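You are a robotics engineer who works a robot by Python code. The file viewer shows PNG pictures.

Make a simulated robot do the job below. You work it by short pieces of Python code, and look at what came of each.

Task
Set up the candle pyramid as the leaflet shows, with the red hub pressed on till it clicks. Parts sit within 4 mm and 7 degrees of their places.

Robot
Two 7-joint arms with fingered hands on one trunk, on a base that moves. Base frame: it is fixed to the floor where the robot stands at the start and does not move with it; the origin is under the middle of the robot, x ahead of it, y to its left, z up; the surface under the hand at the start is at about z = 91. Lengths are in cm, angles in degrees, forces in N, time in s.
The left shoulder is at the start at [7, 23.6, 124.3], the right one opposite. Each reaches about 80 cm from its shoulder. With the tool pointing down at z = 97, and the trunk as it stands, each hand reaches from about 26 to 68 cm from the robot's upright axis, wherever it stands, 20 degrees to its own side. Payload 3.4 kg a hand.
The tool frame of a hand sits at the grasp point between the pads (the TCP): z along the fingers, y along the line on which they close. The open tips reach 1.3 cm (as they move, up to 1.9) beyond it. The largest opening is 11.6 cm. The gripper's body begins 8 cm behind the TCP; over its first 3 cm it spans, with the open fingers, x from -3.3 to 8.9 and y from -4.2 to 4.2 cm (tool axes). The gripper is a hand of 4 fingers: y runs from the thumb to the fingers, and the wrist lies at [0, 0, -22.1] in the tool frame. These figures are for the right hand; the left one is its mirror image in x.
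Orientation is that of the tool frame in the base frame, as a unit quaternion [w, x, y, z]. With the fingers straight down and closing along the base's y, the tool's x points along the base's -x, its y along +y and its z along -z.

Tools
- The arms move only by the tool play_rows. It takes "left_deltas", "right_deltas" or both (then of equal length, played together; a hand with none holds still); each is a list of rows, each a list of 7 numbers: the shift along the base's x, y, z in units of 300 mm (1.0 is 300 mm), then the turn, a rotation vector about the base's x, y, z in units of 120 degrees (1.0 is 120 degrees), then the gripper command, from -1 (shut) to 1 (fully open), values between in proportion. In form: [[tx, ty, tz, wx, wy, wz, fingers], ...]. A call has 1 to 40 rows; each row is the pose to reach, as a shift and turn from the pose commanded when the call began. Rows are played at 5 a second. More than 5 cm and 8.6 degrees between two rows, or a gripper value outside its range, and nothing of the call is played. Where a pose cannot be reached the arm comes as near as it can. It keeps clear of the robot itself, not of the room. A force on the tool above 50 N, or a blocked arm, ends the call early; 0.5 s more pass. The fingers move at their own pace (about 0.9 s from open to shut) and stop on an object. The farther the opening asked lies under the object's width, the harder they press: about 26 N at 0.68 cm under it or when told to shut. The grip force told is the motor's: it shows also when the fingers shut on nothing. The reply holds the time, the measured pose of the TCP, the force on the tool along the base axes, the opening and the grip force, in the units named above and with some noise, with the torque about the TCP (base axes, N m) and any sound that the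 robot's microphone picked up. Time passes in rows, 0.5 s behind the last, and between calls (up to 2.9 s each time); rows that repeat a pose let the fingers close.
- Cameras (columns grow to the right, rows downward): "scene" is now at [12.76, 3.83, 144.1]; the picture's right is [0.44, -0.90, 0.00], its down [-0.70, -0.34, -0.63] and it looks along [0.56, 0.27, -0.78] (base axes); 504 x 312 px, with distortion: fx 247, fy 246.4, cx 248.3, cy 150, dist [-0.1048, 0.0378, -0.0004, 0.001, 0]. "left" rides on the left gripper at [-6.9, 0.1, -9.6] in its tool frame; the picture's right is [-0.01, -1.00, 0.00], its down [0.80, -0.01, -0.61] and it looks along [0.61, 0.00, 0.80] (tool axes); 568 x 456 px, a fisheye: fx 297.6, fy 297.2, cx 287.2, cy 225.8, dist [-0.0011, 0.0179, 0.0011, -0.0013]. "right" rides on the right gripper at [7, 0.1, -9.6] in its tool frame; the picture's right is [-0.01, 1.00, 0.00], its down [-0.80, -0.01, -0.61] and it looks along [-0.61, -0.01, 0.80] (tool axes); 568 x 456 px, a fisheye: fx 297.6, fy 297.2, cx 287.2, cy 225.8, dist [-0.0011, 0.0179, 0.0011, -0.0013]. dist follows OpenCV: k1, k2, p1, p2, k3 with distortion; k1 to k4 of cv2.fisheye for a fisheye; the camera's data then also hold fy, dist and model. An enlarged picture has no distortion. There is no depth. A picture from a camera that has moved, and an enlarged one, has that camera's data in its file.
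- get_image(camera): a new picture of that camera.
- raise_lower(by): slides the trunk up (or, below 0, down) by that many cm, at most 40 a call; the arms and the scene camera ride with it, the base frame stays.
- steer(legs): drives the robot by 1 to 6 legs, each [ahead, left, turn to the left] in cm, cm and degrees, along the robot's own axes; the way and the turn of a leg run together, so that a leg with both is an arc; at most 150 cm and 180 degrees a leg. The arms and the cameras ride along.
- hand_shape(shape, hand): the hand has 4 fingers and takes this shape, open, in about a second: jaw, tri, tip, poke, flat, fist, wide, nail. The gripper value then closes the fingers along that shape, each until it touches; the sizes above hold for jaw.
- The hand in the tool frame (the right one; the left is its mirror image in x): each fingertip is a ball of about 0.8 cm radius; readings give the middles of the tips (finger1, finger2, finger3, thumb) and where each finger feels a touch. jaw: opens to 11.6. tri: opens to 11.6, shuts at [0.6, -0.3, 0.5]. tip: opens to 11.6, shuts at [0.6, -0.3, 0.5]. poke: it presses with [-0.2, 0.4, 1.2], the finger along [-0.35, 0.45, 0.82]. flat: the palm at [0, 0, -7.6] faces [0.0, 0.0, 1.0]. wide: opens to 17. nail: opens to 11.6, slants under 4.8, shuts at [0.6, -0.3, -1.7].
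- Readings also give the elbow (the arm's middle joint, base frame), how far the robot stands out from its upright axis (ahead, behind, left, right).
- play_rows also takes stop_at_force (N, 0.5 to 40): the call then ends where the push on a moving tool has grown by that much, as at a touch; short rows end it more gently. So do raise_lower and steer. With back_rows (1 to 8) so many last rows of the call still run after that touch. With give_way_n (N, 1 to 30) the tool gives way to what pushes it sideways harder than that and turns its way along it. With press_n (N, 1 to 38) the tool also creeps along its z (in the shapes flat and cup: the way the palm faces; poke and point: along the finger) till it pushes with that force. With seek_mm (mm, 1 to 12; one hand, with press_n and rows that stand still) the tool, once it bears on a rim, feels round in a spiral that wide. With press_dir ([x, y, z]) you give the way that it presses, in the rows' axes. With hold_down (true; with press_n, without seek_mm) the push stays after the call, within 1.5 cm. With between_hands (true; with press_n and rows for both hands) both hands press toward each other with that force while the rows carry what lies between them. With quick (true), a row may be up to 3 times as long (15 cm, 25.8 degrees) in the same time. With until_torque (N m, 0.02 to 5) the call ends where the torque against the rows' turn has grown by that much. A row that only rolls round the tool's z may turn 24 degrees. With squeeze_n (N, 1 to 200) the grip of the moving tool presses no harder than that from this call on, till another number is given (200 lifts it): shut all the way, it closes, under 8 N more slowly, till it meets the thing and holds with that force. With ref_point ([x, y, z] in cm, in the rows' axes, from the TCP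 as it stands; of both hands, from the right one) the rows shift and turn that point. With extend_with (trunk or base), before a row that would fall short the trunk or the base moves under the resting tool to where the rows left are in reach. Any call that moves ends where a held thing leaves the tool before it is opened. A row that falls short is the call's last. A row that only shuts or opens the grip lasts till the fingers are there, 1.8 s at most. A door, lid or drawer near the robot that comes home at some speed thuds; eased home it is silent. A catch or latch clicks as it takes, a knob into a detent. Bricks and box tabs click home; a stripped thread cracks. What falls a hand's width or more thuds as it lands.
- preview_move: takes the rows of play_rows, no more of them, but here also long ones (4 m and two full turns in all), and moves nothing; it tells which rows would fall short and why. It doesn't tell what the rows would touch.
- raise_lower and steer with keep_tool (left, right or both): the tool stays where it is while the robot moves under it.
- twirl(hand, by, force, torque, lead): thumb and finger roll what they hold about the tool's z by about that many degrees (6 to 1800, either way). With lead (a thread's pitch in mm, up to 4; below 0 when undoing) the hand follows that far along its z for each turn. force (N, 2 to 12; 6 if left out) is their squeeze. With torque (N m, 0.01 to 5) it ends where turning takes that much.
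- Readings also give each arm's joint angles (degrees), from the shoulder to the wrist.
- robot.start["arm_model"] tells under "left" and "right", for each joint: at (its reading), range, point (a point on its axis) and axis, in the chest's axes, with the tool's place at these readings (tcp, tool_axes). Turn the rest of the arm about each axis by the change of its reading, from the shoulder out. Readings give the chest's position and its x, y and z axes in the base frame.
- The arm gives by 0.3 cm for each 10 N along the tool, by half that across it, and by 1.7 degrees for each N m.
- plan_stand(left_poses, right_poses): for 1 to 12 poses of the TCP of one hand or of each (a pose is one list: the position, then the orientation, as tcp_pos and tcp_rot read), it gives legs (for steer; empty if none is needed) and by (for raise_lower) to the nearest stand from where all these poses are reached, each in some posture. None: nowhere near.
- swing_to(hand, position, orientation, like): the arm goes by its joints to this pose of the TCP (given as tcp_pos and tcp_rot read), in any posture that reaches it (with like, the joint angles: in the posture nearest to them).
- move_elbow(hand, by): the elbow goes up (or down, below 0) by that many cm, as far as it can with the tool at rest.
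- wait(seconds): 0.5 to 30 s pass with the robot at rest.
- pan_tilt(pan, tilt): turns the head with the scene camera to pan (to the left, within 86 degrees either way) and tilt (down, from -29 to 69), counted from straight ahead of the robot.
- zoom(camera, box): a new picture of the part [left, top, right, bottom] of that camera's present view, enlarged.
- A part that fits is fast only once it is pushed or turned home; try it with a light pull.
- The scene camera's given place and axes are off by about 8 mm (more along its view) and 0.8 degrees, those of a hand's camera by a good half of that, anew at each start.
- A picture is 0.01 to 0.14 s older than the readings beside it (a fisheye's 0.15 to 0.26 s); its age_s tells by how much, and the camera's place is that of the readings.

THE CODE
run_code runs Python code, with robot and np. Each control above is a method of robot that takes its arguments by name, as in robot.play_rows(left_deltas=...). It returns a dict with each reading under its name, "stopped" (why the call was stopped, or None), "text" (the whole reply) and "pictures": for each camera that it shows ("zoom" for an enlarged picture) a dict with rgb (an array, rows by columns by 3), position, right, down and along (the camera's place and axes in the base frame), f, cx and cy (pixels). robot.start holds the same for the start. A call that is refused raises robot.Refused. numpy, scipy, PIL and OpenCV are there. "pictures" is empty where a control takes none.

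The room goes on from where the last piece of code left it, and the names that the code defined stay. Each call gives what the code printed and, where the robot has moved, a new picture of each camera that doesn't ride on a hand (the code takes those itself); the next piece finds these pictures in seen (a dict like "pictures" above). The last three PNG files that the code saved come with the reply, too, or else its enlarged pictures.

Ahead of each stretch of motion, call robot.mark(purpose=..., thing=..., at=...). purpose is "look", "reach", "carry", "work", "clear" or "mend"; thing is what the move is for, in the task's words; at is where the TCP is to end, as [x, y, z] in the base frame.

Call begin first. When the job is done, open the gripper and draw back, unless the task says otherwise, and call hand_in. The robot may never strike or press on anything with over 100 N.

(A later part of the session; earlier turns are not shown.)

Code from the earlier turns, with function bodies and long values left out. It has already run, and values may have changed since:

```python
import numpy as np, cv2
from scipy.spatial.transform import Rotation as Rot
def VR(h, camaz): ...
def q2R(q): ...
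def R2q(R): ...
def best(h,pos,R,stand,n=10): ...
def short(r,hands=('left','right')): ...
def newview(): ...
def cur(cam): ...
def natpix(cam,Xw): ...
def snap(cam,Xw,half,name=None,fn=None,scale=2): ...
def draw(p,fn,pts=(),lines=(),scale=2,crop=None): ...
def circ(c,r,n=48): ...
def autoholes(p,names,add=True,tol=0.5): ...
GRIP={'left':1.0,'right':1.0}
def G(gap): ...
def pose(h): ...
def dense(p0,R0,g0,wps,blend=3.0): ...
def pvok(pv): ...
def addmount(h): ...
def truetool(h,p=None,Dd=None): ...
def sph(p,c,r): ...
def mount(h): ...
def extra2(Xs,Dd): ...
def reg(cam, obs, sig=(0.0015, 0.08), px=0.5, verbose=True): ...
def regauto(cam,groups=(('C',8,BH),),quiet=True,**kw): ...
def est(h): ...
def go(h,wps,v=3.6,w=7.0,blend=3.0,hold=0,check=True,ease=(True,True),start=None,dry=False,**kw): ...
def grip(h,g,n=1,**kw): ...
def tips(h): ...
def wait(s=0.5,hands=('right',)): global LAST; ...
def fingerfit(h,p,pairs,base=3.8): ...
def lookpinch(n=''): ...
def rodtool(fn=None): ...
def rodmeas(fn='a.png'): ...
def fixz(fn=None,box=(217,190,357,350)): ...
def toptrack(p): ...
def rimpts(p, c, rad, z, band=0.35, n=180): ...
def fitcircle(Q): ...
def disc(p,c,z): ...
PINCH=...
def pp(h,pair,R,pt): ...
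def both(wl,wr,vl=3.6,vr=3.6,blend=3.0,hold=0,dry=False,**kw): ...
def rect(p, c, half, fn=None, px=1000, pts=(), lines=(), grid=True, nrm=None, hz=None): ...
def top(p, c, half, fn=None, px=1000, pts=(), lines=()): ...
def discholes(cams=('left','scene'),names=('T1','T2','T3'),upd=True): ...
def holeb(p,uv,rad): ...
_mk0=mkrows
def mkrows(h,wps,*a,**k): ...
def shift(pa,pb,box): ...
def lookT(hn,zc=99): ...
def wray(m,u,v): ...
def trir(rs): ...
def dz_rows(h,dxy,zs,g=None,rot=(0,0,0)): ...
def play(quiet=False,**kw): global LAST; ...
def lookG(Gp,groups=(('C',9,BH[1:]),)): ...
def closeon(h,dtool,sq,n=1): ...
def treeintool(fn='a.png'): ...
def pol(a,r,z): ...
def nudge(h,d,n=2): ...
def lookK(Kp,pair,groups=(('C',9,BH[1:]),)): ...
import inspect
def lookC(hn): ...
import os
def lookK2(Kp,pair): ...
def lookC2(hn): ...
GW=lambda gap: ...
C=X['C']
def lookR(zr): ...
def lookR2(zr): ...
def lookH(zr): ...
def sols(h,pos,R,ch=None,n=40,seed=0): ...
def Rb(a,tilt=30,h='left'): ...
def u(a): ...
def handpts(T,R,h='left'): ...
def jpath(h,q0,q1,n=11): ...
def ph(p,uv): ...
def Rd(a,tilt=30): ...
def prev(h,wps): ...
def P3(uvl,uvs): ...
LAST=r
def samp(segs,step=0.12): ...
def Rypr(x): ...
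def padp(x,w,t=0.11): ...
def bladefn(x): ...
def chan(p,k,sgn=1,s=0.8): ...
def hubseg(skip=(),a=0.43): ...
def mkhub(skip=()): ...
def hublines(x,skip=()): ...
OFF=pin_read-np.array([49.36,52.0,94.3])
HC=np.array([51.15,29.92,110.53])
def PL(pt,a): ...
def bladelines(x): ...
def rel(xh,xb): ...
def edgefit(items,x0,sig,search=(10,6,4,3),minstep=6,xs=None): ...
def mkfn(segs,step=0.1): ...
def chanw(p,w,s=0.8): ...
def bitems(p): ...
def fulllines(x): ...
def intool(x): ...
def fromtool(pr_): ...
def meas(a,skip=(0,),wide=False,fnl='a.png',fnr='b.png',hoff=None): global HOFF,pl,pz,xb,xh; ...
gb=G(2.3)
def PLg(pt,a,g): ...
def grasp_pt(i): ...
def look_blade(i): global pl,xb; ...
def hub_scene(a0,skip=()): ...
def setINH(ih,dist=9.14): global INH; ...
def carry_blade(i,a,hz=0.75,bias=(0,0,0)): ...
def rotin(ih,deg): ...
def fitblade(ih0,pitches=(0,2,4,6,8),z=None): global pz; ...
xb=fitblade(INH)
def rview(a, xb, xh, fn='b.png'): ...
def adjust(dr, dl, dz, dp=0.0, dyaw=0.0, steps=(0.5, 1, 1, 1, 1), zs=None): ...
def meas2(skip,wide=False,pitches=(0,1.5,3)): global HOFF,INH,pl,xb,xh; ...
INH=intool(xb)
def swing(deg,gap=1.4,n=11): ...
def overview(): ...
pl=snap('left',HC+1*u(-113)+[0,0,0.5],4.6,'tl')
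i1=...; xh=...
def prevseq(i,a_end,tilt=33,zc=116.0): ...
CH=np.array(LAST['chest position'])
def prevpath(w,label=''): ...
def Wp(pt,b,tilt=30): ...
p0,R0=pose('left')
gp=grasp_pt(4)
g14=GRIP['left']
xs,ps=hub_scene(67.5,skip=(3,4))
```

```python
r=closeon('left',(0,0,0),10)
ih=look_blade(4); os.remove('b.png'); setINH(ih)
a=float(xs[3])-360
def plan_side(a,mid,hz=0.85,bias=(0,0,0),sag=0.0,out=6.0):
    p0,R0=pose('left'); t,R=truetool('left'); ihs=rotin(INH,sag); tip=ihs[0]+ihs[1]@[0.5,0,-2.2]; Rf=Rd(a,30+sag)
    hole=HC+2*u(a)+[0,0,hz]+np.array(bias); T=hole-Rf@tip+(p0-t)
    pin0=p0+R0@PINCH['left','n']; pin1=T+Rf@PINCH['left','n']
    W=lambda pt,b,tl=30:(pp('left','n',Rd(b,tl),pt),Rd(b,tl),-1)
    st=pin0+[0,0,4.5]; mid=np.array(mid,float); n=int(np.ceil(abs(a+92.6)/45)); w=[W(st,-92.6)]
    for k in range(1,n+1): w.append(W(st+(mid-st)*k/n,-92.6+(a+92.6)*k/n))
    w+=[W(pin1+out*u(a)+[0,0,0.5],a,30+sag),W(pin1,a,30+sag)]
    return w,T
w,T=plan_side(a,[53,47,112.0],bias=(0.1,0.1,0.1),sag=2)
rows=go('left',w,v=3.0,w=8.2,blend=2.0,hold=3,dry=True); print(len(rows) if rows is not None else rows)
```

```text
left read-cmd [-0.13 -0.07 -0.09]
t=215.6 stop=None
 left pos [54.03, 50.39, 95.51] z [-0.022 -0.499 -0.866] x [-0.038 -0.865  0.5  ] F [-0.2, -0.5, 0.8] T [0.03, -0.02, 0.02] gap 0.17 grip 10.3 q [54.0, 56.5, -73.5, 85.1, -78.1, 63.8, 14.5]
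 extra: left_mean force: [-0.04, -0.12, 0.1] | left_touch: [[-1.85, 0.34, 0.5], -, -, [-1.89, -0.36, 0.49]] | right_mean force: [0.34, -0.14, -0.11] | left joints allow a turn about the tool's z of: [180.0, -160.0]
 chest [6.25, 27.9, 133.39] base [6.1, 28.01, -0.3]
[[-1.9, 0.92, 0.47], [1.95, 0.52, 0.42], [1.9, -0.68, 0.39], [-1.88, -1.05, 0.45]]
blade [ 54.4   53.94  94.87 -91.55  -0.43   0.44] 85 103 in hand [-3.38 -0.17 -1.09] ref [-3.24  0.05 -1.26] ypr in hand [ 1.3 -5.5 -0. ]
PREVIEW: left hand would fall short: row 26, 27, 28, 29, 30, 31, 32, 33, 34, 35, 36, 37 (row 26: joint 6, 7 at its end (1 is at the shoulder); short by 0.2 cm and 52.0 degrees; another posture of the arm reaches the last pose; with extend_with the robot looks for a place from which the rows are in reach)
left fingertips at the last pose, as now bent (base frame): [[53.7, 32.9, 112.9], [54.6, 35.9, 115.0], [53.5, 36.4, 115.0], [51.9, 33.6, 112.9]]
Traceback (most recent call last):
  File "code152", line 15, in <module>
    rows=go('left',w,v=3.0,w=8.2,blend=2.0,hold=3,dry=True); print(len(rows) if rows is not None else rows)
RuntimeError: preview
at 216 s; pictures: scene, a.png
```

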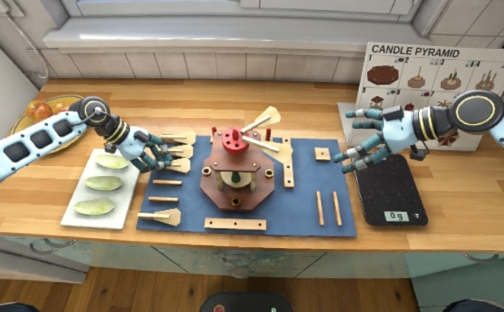

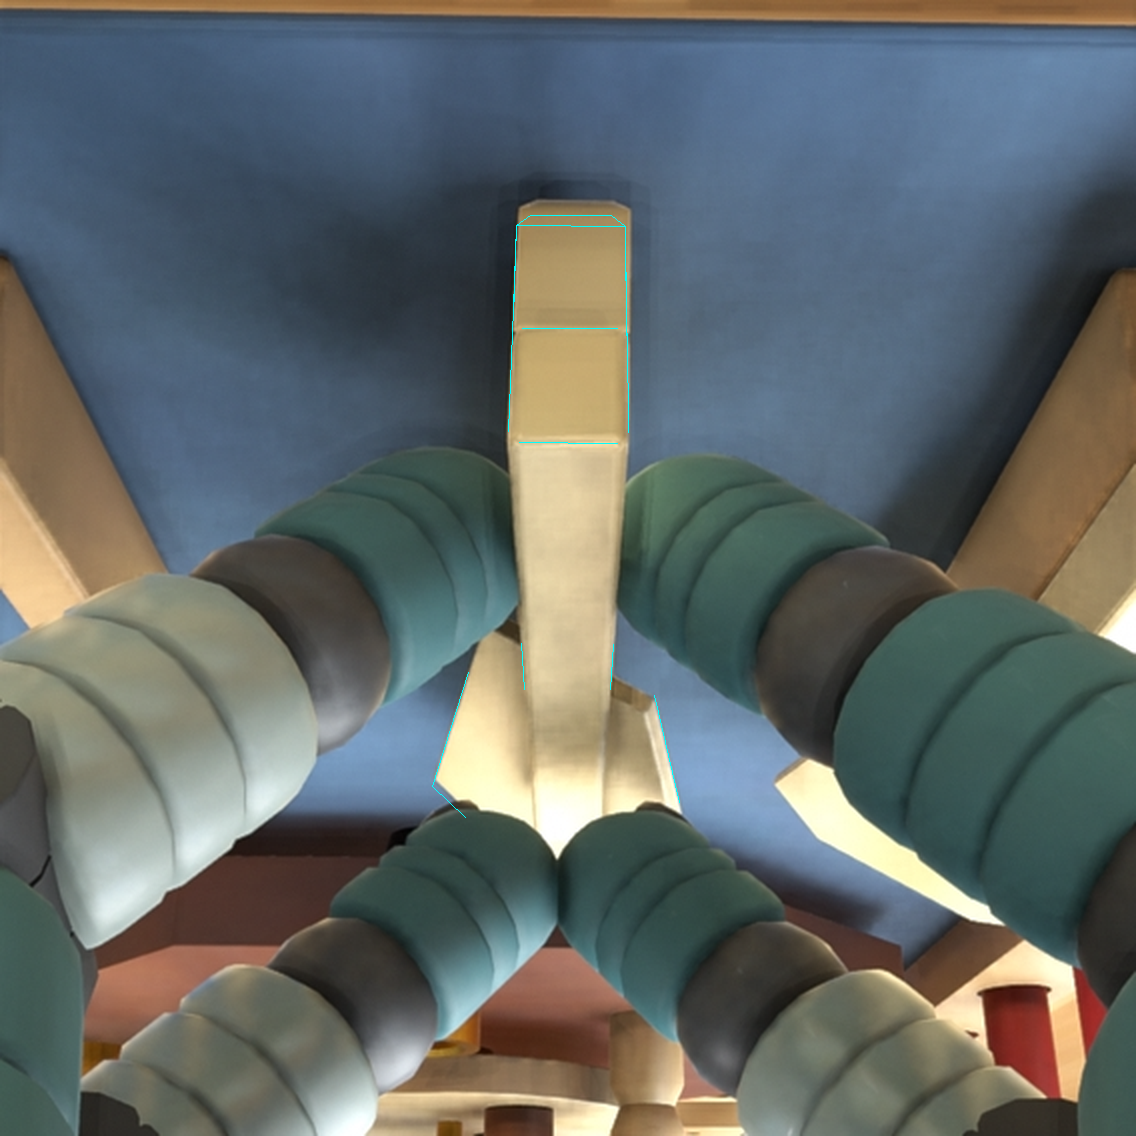

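```python
import io,contextlib
def rowsof(h,w,**k): return mkrows(h,w,**k)
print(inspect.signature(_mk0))
def ok(h,w,**k):
    rows=mkrows(h,w,**k)
    if len(rows)>40: rows=rows[:40]
    tx=robot.preview_move(**{h+'_deltas':rows})['text'].split('\n')[0]
    return len(rows),('ok' if tx.startswith('every') else tx[28:110])
for mid in ([52,50,111],[50,50,109],[48,48,108],[46,46,108],[50,45,106],[55,52,108],[46,50,111],[44,44,110],[52,50,105]):
    w,T=plan_side(a,mid,bias=(0.1,0.1,0.1),sag=2,out=7)
    print(mid,ok('left',w,v=3.0,w=8.2,blend=2.0)) if False else print(mid,ok('left',w,v=3.0,blend=2.0))
```

```text
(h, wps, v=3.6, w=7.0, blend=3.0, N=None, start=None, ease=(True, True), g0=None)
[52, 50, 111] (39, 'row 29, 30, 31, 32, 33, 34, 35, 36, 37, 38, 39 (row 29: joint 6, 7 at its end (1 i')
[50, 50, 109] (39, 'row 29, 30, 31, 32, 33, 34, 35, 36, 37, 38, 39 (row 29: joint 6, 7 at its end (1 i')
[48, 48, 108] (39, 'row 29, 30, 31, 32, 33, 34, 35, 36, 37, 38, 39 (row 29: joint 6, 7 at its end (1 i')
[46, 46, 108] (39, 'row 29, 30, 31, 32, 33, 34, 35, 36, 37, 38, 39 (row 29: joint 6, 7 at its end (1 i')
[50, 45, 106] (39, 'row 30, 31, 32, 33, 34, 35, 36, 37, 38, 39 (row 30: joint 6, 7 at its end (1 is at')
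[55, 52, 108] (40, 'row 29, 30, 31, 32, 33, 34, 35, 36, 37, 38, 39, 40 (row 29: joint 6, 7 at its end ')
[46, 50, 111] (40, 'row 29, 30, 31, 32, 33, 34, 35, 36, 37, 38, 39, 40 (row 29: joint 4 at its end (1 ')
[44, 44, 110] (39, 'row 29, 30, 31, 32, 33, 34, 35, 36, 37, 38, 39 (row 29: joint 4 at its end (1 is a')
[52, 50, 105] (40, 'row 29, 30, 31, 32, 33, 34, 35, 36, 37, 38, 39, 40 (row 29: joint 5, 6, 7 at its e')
at 216 s; pictures: scene
```

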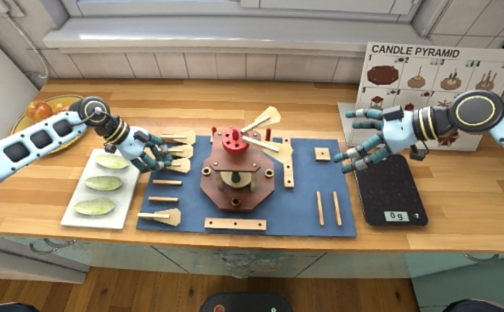

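```python
_mk1=mkrows
def mkrows(h,wps,*a_,**k):
    rows=_mk1(h,wps,*a_,**k); prev_=np.zeros(3)
    for r_ in rows:
        v=np.array(r_[3:6])*120; n=np.linalg.norm(v)
        if n>1e-6:
            alt=v/n*(n-360)
            if np.linalg.norm(alt-prev_)<np.linalg.norm(v-prev_): v=alt
        r_[3:6]=(v/120).tolist(); prev_=v
    return rows
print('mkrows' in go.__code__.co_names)
for mid in ([52,50,111],[53,47,112],[50,50,109],[50,45,106],[55,52,108]):
    w,T=plan_side(a,mid,bias=(0.1,0.1,0.1),sag=2,out=6)
    print(mid,ok('left',w,v=3.0,blend=2.0))
for sag in (5,8):
    w,T=plan_side(a,[53,47,112],bias=(0.1,0.1,0.1),sag=sag,out=6); w.append((w[-1][0]-[0,0,2.1],w[-1][1],-1)); print(sag,ok('left',w,v=3.4,blend=2.0))
```

```text
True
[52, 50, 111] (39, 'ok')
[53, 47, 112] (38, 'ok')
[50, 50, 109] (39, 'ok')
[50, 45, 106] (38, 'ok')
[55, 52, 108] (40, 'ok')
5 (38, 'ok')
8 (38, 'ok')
at 216 s; pictures: scene
```

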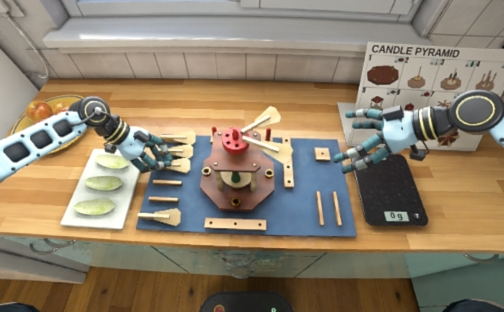

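```python
w,T=plan_side(a,[53,47,112.0],bias=(0.1,0.1,0.1),sag=2)
robot.mark(purpose="carry", thing="blade", at=(T-[0,0,2.1]).round(1).tolist())
r=go('left',w,v=3.0,w=8.0,blend=2.0,hold=3)
HOFF=np.array([0.1,0.1,0.1])
d=meas2((0,3,4),wide=True,pitches=(0,2,4,6,8))
```

```text
left read-cmd [0.02 0.08 0.  ]
t=224.0 stop=None
 left pos [53.39, 34.55, 114.34] z [ 0.197  0.49  -0.849] x [0.325 0.784 0.529] F [-0.5, -0.1, -0.2] T [-0.02, -0.02, -0.02] gap 0.15 grip 9.8 q [106.7, 6.6, -107.9, 89.1, -90.5, 101.5, -124.4]
 extra: left_mean force: [0.11, -0.09, -0.21] | left_touch: [[-1.83, 0.37, 0.58], -, -, [-1.9, -0.56, 0.5]] | right_mean force: [-0.01, 0.11, 0.08] | left joints allow a turn about the tool's z of: [40.0, -300.0]
 chest [6.32, 27.76, 133.18] base [6.1, 28.01, -0.3]
[(59, 4, np.float64(1.6)), (58, 6, np.float64(1.7)), (57, 2, np.float64(1.0)), (53, 2, np.float64(0.8)), (53, 6, np.float64(1.5)), (52, 4, np.float64(1.5))]
hub [51.52, 30.04, 110.49, -290.33, 0.01, -0.07] 6 8 in hand [-3.32 -0.17 -1.26]
tip off (radial,left,up) [-0.249  0.357  0.875] ypr [-0.8  1.6  2.1] | as last held [-0.12   0.304  0.775] [-0.9 -2.2  0.7]
at 224 s; pictures: scene, a.png, b.png
```

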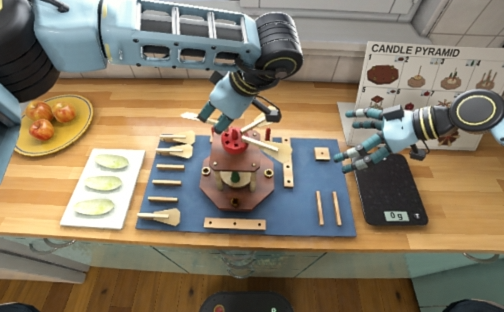

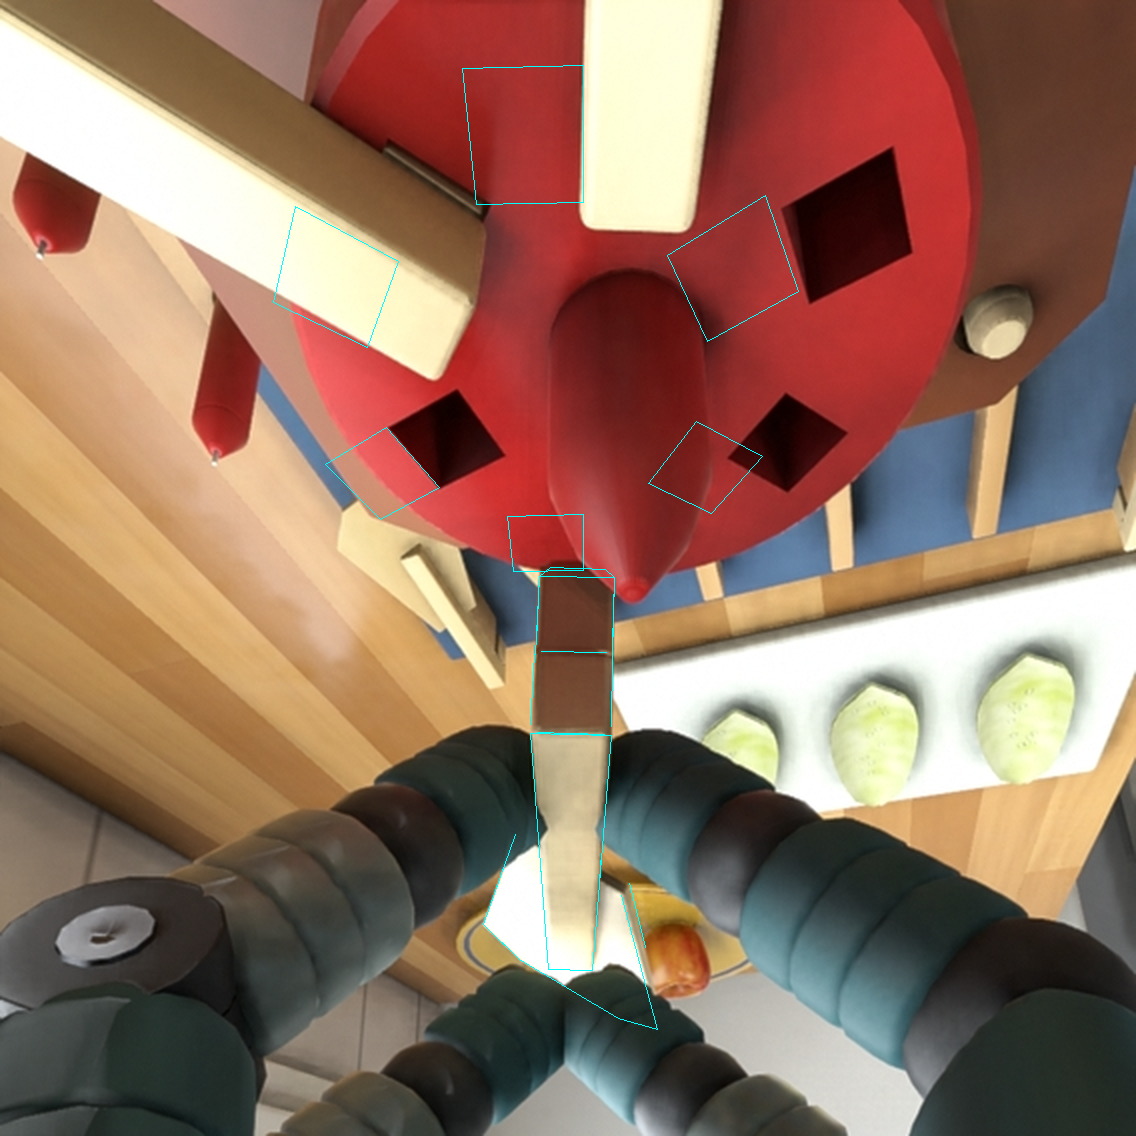

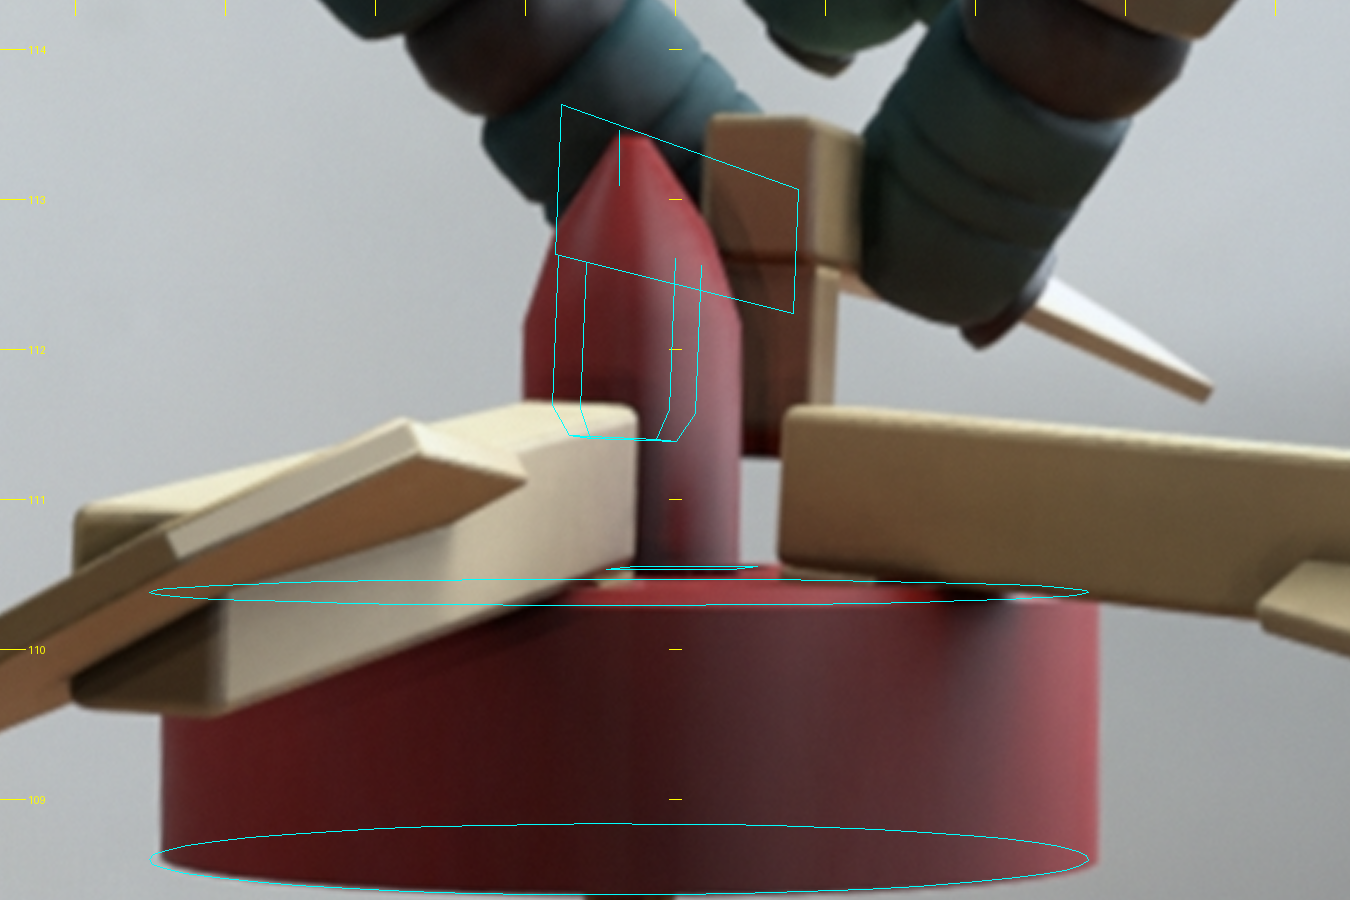

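```python
def fithub(pl,skip,a0,c0,wide):
    it=[(pl,chan(pl,0,-1),mkhub(skip))]; out=[]
    starts=[(0,0)]+([(dx,dy) for dx in (-.5,0,.5) for dy in (-.5,0,.5) if dx or dy] if wide else [])
    for dx,dy in starts:
        x_,i_=edgefit(it,[*c0,a0,0,0],[.4,.4,.3,2,.3,.3],search=(24,16,10,5,2),xs=[c0[0]+dx,c0[1]+dy,c0[2],a0,0,0]); out.append((i_['inl'],x_,i_))
        if i_['inl']>=0.9*28*(6-len(skip)): break
    out.sort(key=lambda o:-o[0]); return out[0][1],out[0][2]
def meas2(skip,wide=True,pitches=(0,1.5,3),keep=False):
    global xh,xb,HOFF,pl,INH
    xb0=fromtool(INH)
    pl=snap('left',(xb0[:3]+HC+HOFF)/2+[0,0,-0.6],4.6,'tl')
    xh,i1=fithub(pl,skip,a,HC+HOFF,wide)
    HOFF=xh[:3]-HC
    xb=xb0 if keep else fitblade(INH,pitches)
    d,ang=rel(xh,xb); d0,ang0=rel(xh,xb0)
    print('hub',xh.round(2).tolist(),i1['inl'],i1['n'],'in hand',intool(xb)[0].round(2))
    print('tip off (radial,left,up)',d.round(3),'ypr',ang.round(1),'| as last held',d0.round(3),ang0.round(1))
    draw(pl,'a.png',lines=hublines(xh)+bladelines(xb)+fulllines(xb)); rview(a,xb,xh)
    return d
HOFF=np.array([-0.3,0.2,0.1])
d=meas2((0,3,4),pitches=(2,4,6))
ps=snap('scene',HC+[0,2,1],6,'ts'); xs,_=hub_scene(67.7,skip=(0,3,4,5)); 
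def sview(xs,fn='c.png'):
    Rq=Rypr(xs)@Rypr(xh).T
    xbs=np.array([*(Rq@(xb[:3]-xh[:3])+xs[:3]),*Rot.from_matrix(Rq@Rypr(xb)).as_euler('ZYX',degrees=True)])
    ps=snap('scene',HC+2*u(a)+[0,0,1],6,'ts'); draw(ps,fn,lines=hublines(xs)+fulllines(xbs))
sview(xs)
```

```text
[(62, 4, np.float64(1.6)), (60, 2, np.float64(1.1)), (59, 6, np.float64(1.7)), (53, 6, np.float64(1.5)), (52, 2, np.float64(0.8)), (50, 4, np.float64(1.5))]
hub [50.6, 29.9, 110.61, -292.31, 0.15, -0.13] 84 84 in hand [-3.32 -0.17 -1.27]
tip off (radial,left,up) [ 0.209 -0.382  0.762] ypr [1.2 1.5 2.2] | as last held [ 0.342 -0.431  0.661] [ 1.  -2.3  0.8]
hub by scene [ 5.1130e+01  2.9860e+01  1.1047e+02  6.7790e+01 -1.0000e-02  3.0000e-02] 56 56
at 224 s; pictures: a.png, b.png, c.png
```

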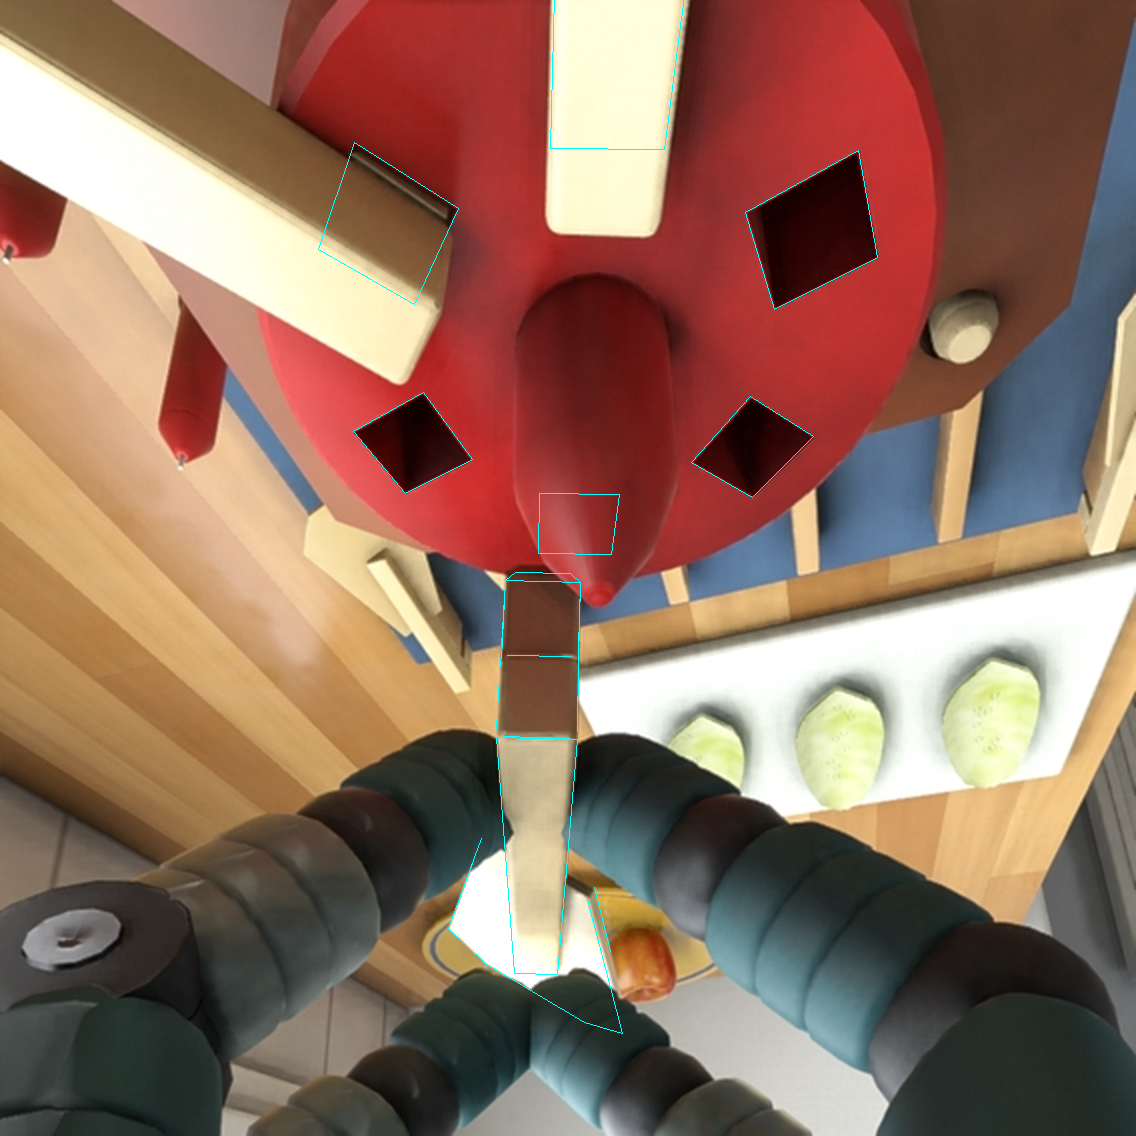

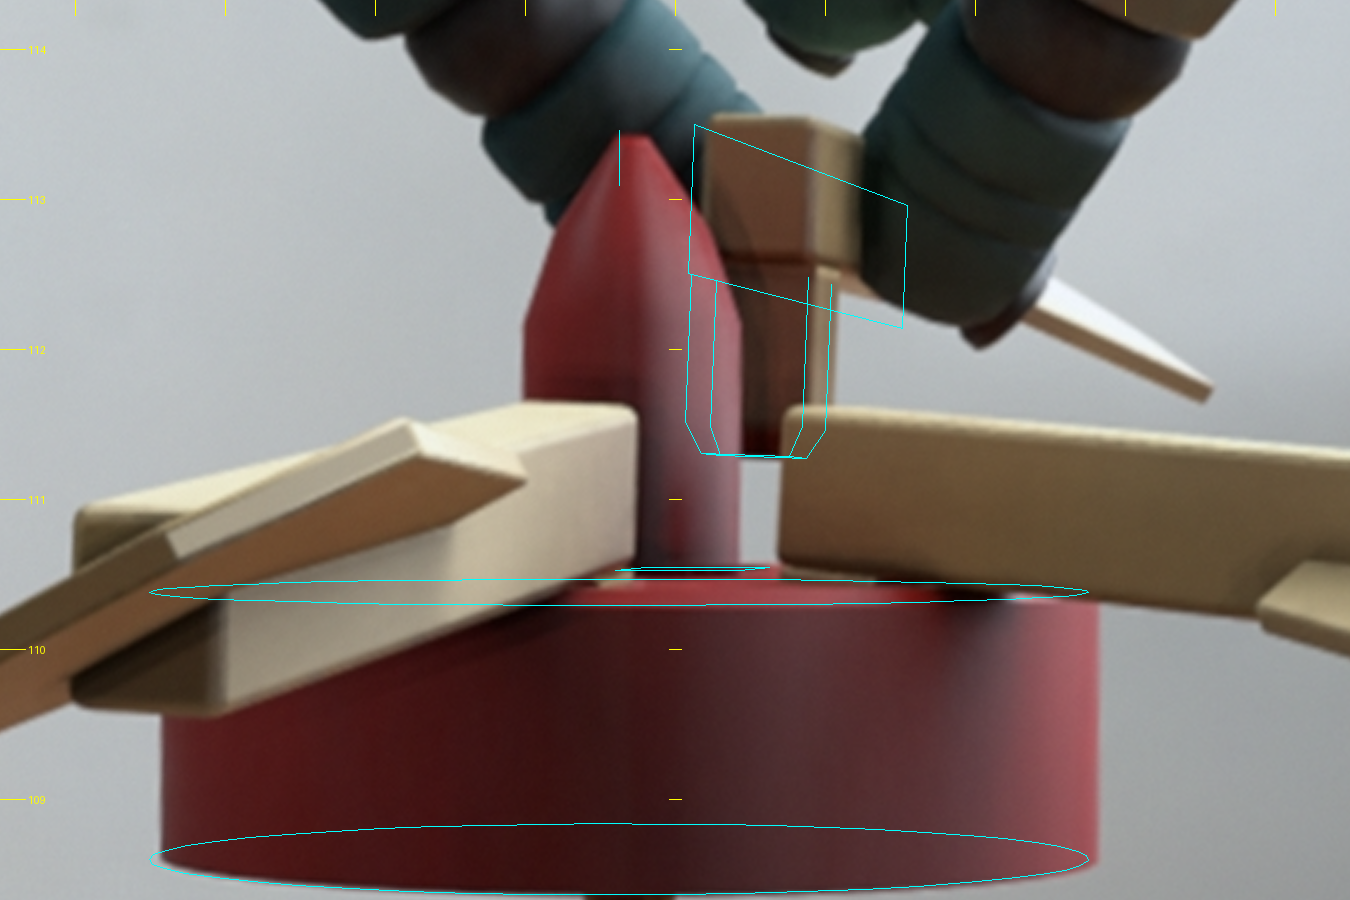

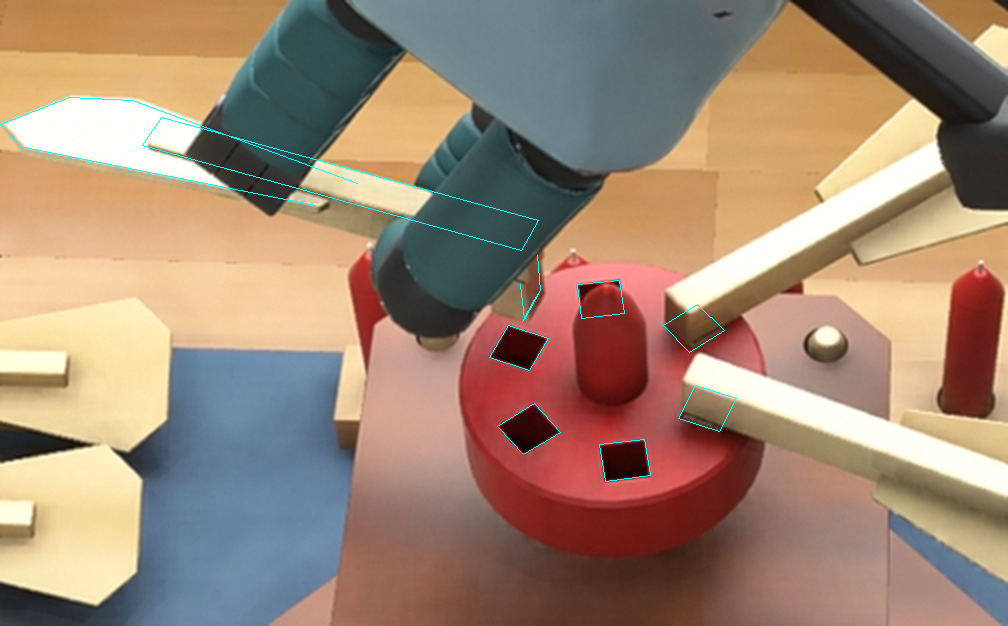

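```python
INH=intool(xb)
r=adjust(-0.19,0.37,-0.42,dp=-0.5,dyaw=-1.0)
d=meas2((0,3,4),pitches=(0,1))
sview(xs)
```

```text
left read-cmd [-0.1   0.05  0.07]
t=225.0 stop=None
 left pos [52.89, 34.44, 114.01] z [ 0.21   0.497 -0.842] x [0.334 0.773 0.539] F [-0.2, -0.1, 0.4] T [-0.01, 0.0, 0.0] gap 0.15 grip 9.8 q [106.6, 6.5, -108.4, 90.5, -91.1, 101.3, -123.7]
 extra: left_mean force: [0.19, -0.12, -0.48] | left_touch: [[-1.85, 0.41, 0.57], -, -, [-1.86, -0.38, 0.46]] | right_mean force: [0.06, 0.09, 0.0] | left joints allow a turn about the tool's z of: [40.0, -290.0]
 chest [6.31, 27.77, 133.18] base [6.1, 28.01, -0.3]
[(54, 0, np.float64(0.8)), (53, 1, np.float64(0.8)), (52, 0, np.float64(0.7)), (51, 1, np.float64(0.8))]
hub [50.63, 29.82, 110.61, -292.47, 0.1, -0.1] 84 84 in hand [-3.31 -0.17 -1.23]
tip off (radial,left,up) [0.138 0.083 0.347] ypr [0.1 0.7 2.3] | as last held [0.102 0.07  0.369] [0.2 0.8 2. ]
at 225 s; pictures: scene, a.png, b.png, c.png
```

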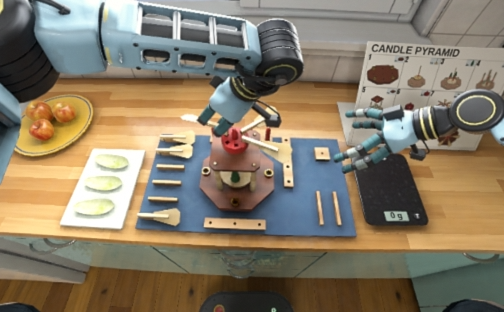

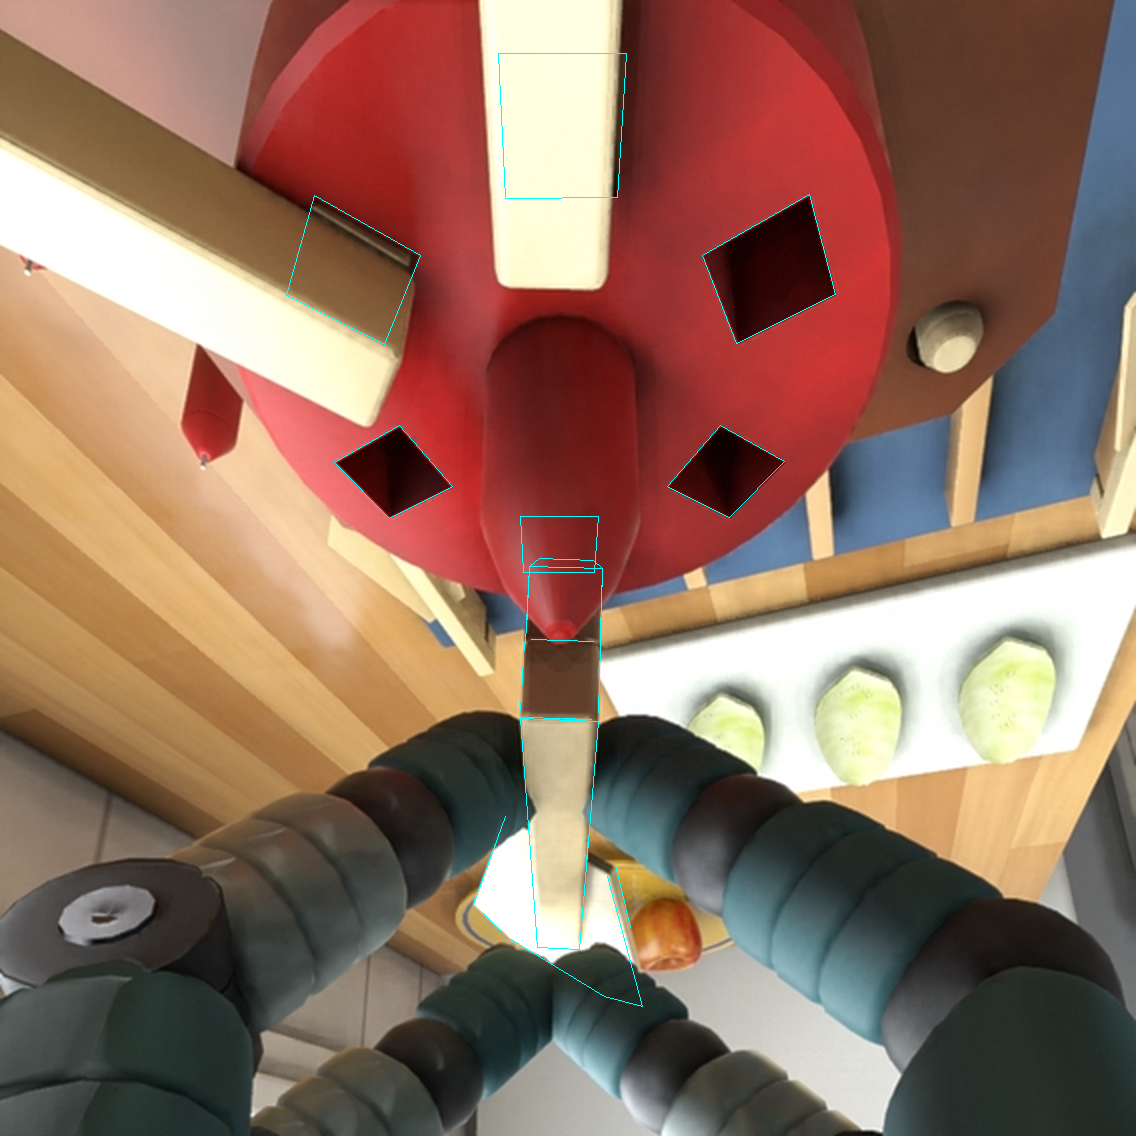

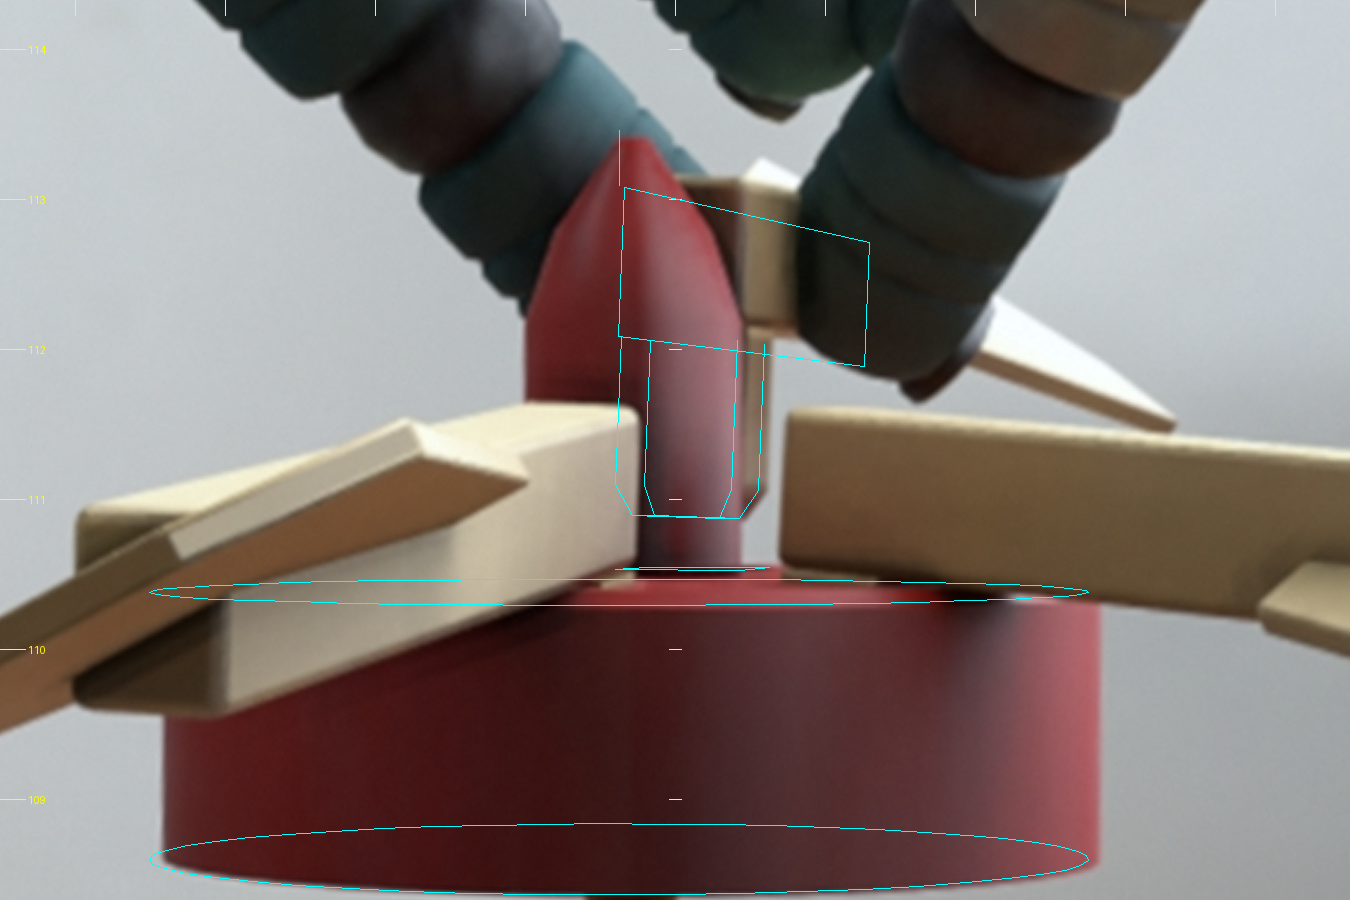

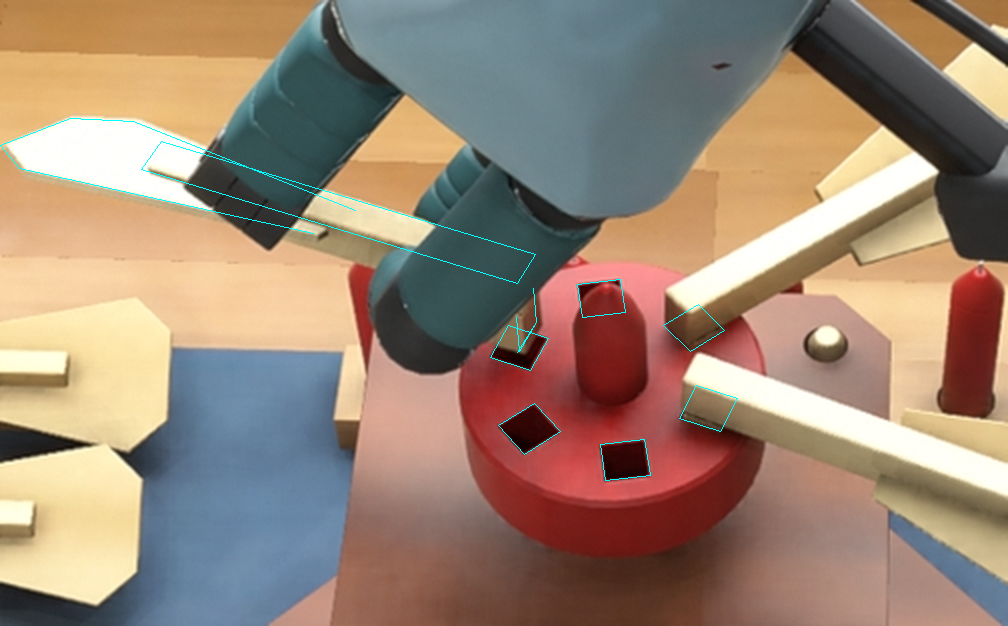

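```python
r=adjust(-0.08,-0.06,0,steps=(1,1,1,1,1,1,1,1),zs=(-0.15,-0.35,-0.6,-0.9,-1.25,-1.6,-1.6,-1.6))
d=meas2((0,3,4),keep=True)
sview(xs)
```

```text
left read-cmd [0.02 0.16 0.09]
t=226.7 stop=None
 left pos [53.04, 34.45, 112.43] z [ 0.21   0.497 -0.842] x [0.334 0.773 0.539] F [0.0, -0.4, 0.0] T [-0.03, -0.02, -0.03] gap 0.14 grip 9.8 q [105.1, 5.8, -109.5, 90.0, -92.2, 100.1, -123.0]
 extra: left_mean force: [-0.08, -0.11, -0.13] | left_touch: [[-1.87, 0.24, 0.48], -, -, [-1.87, -0.49, 0.52]] | right_mean force: [0.07, -0.06, 0.18] | left joints allow a turn about the tool's z of: [40.0, -290.0]
 chest [6.31, 27.77, 133.18] base [6.1, 28.01, -0.3]
hub [50.68, 29.76, 110.54, -292.41, -0.01, -0.09] 82 83 in hand [-3.32 -0.17 -1.27]
tip off (radial,left,up) [ 0.074  0.009 -1.179] ypr [0.1 0.8 2. ] | as last held [ 0.074  0.009 -1.179] [0.1 0.8 2. ]
at 227 s; pictures: scene, a.png, b.png, c.png
```

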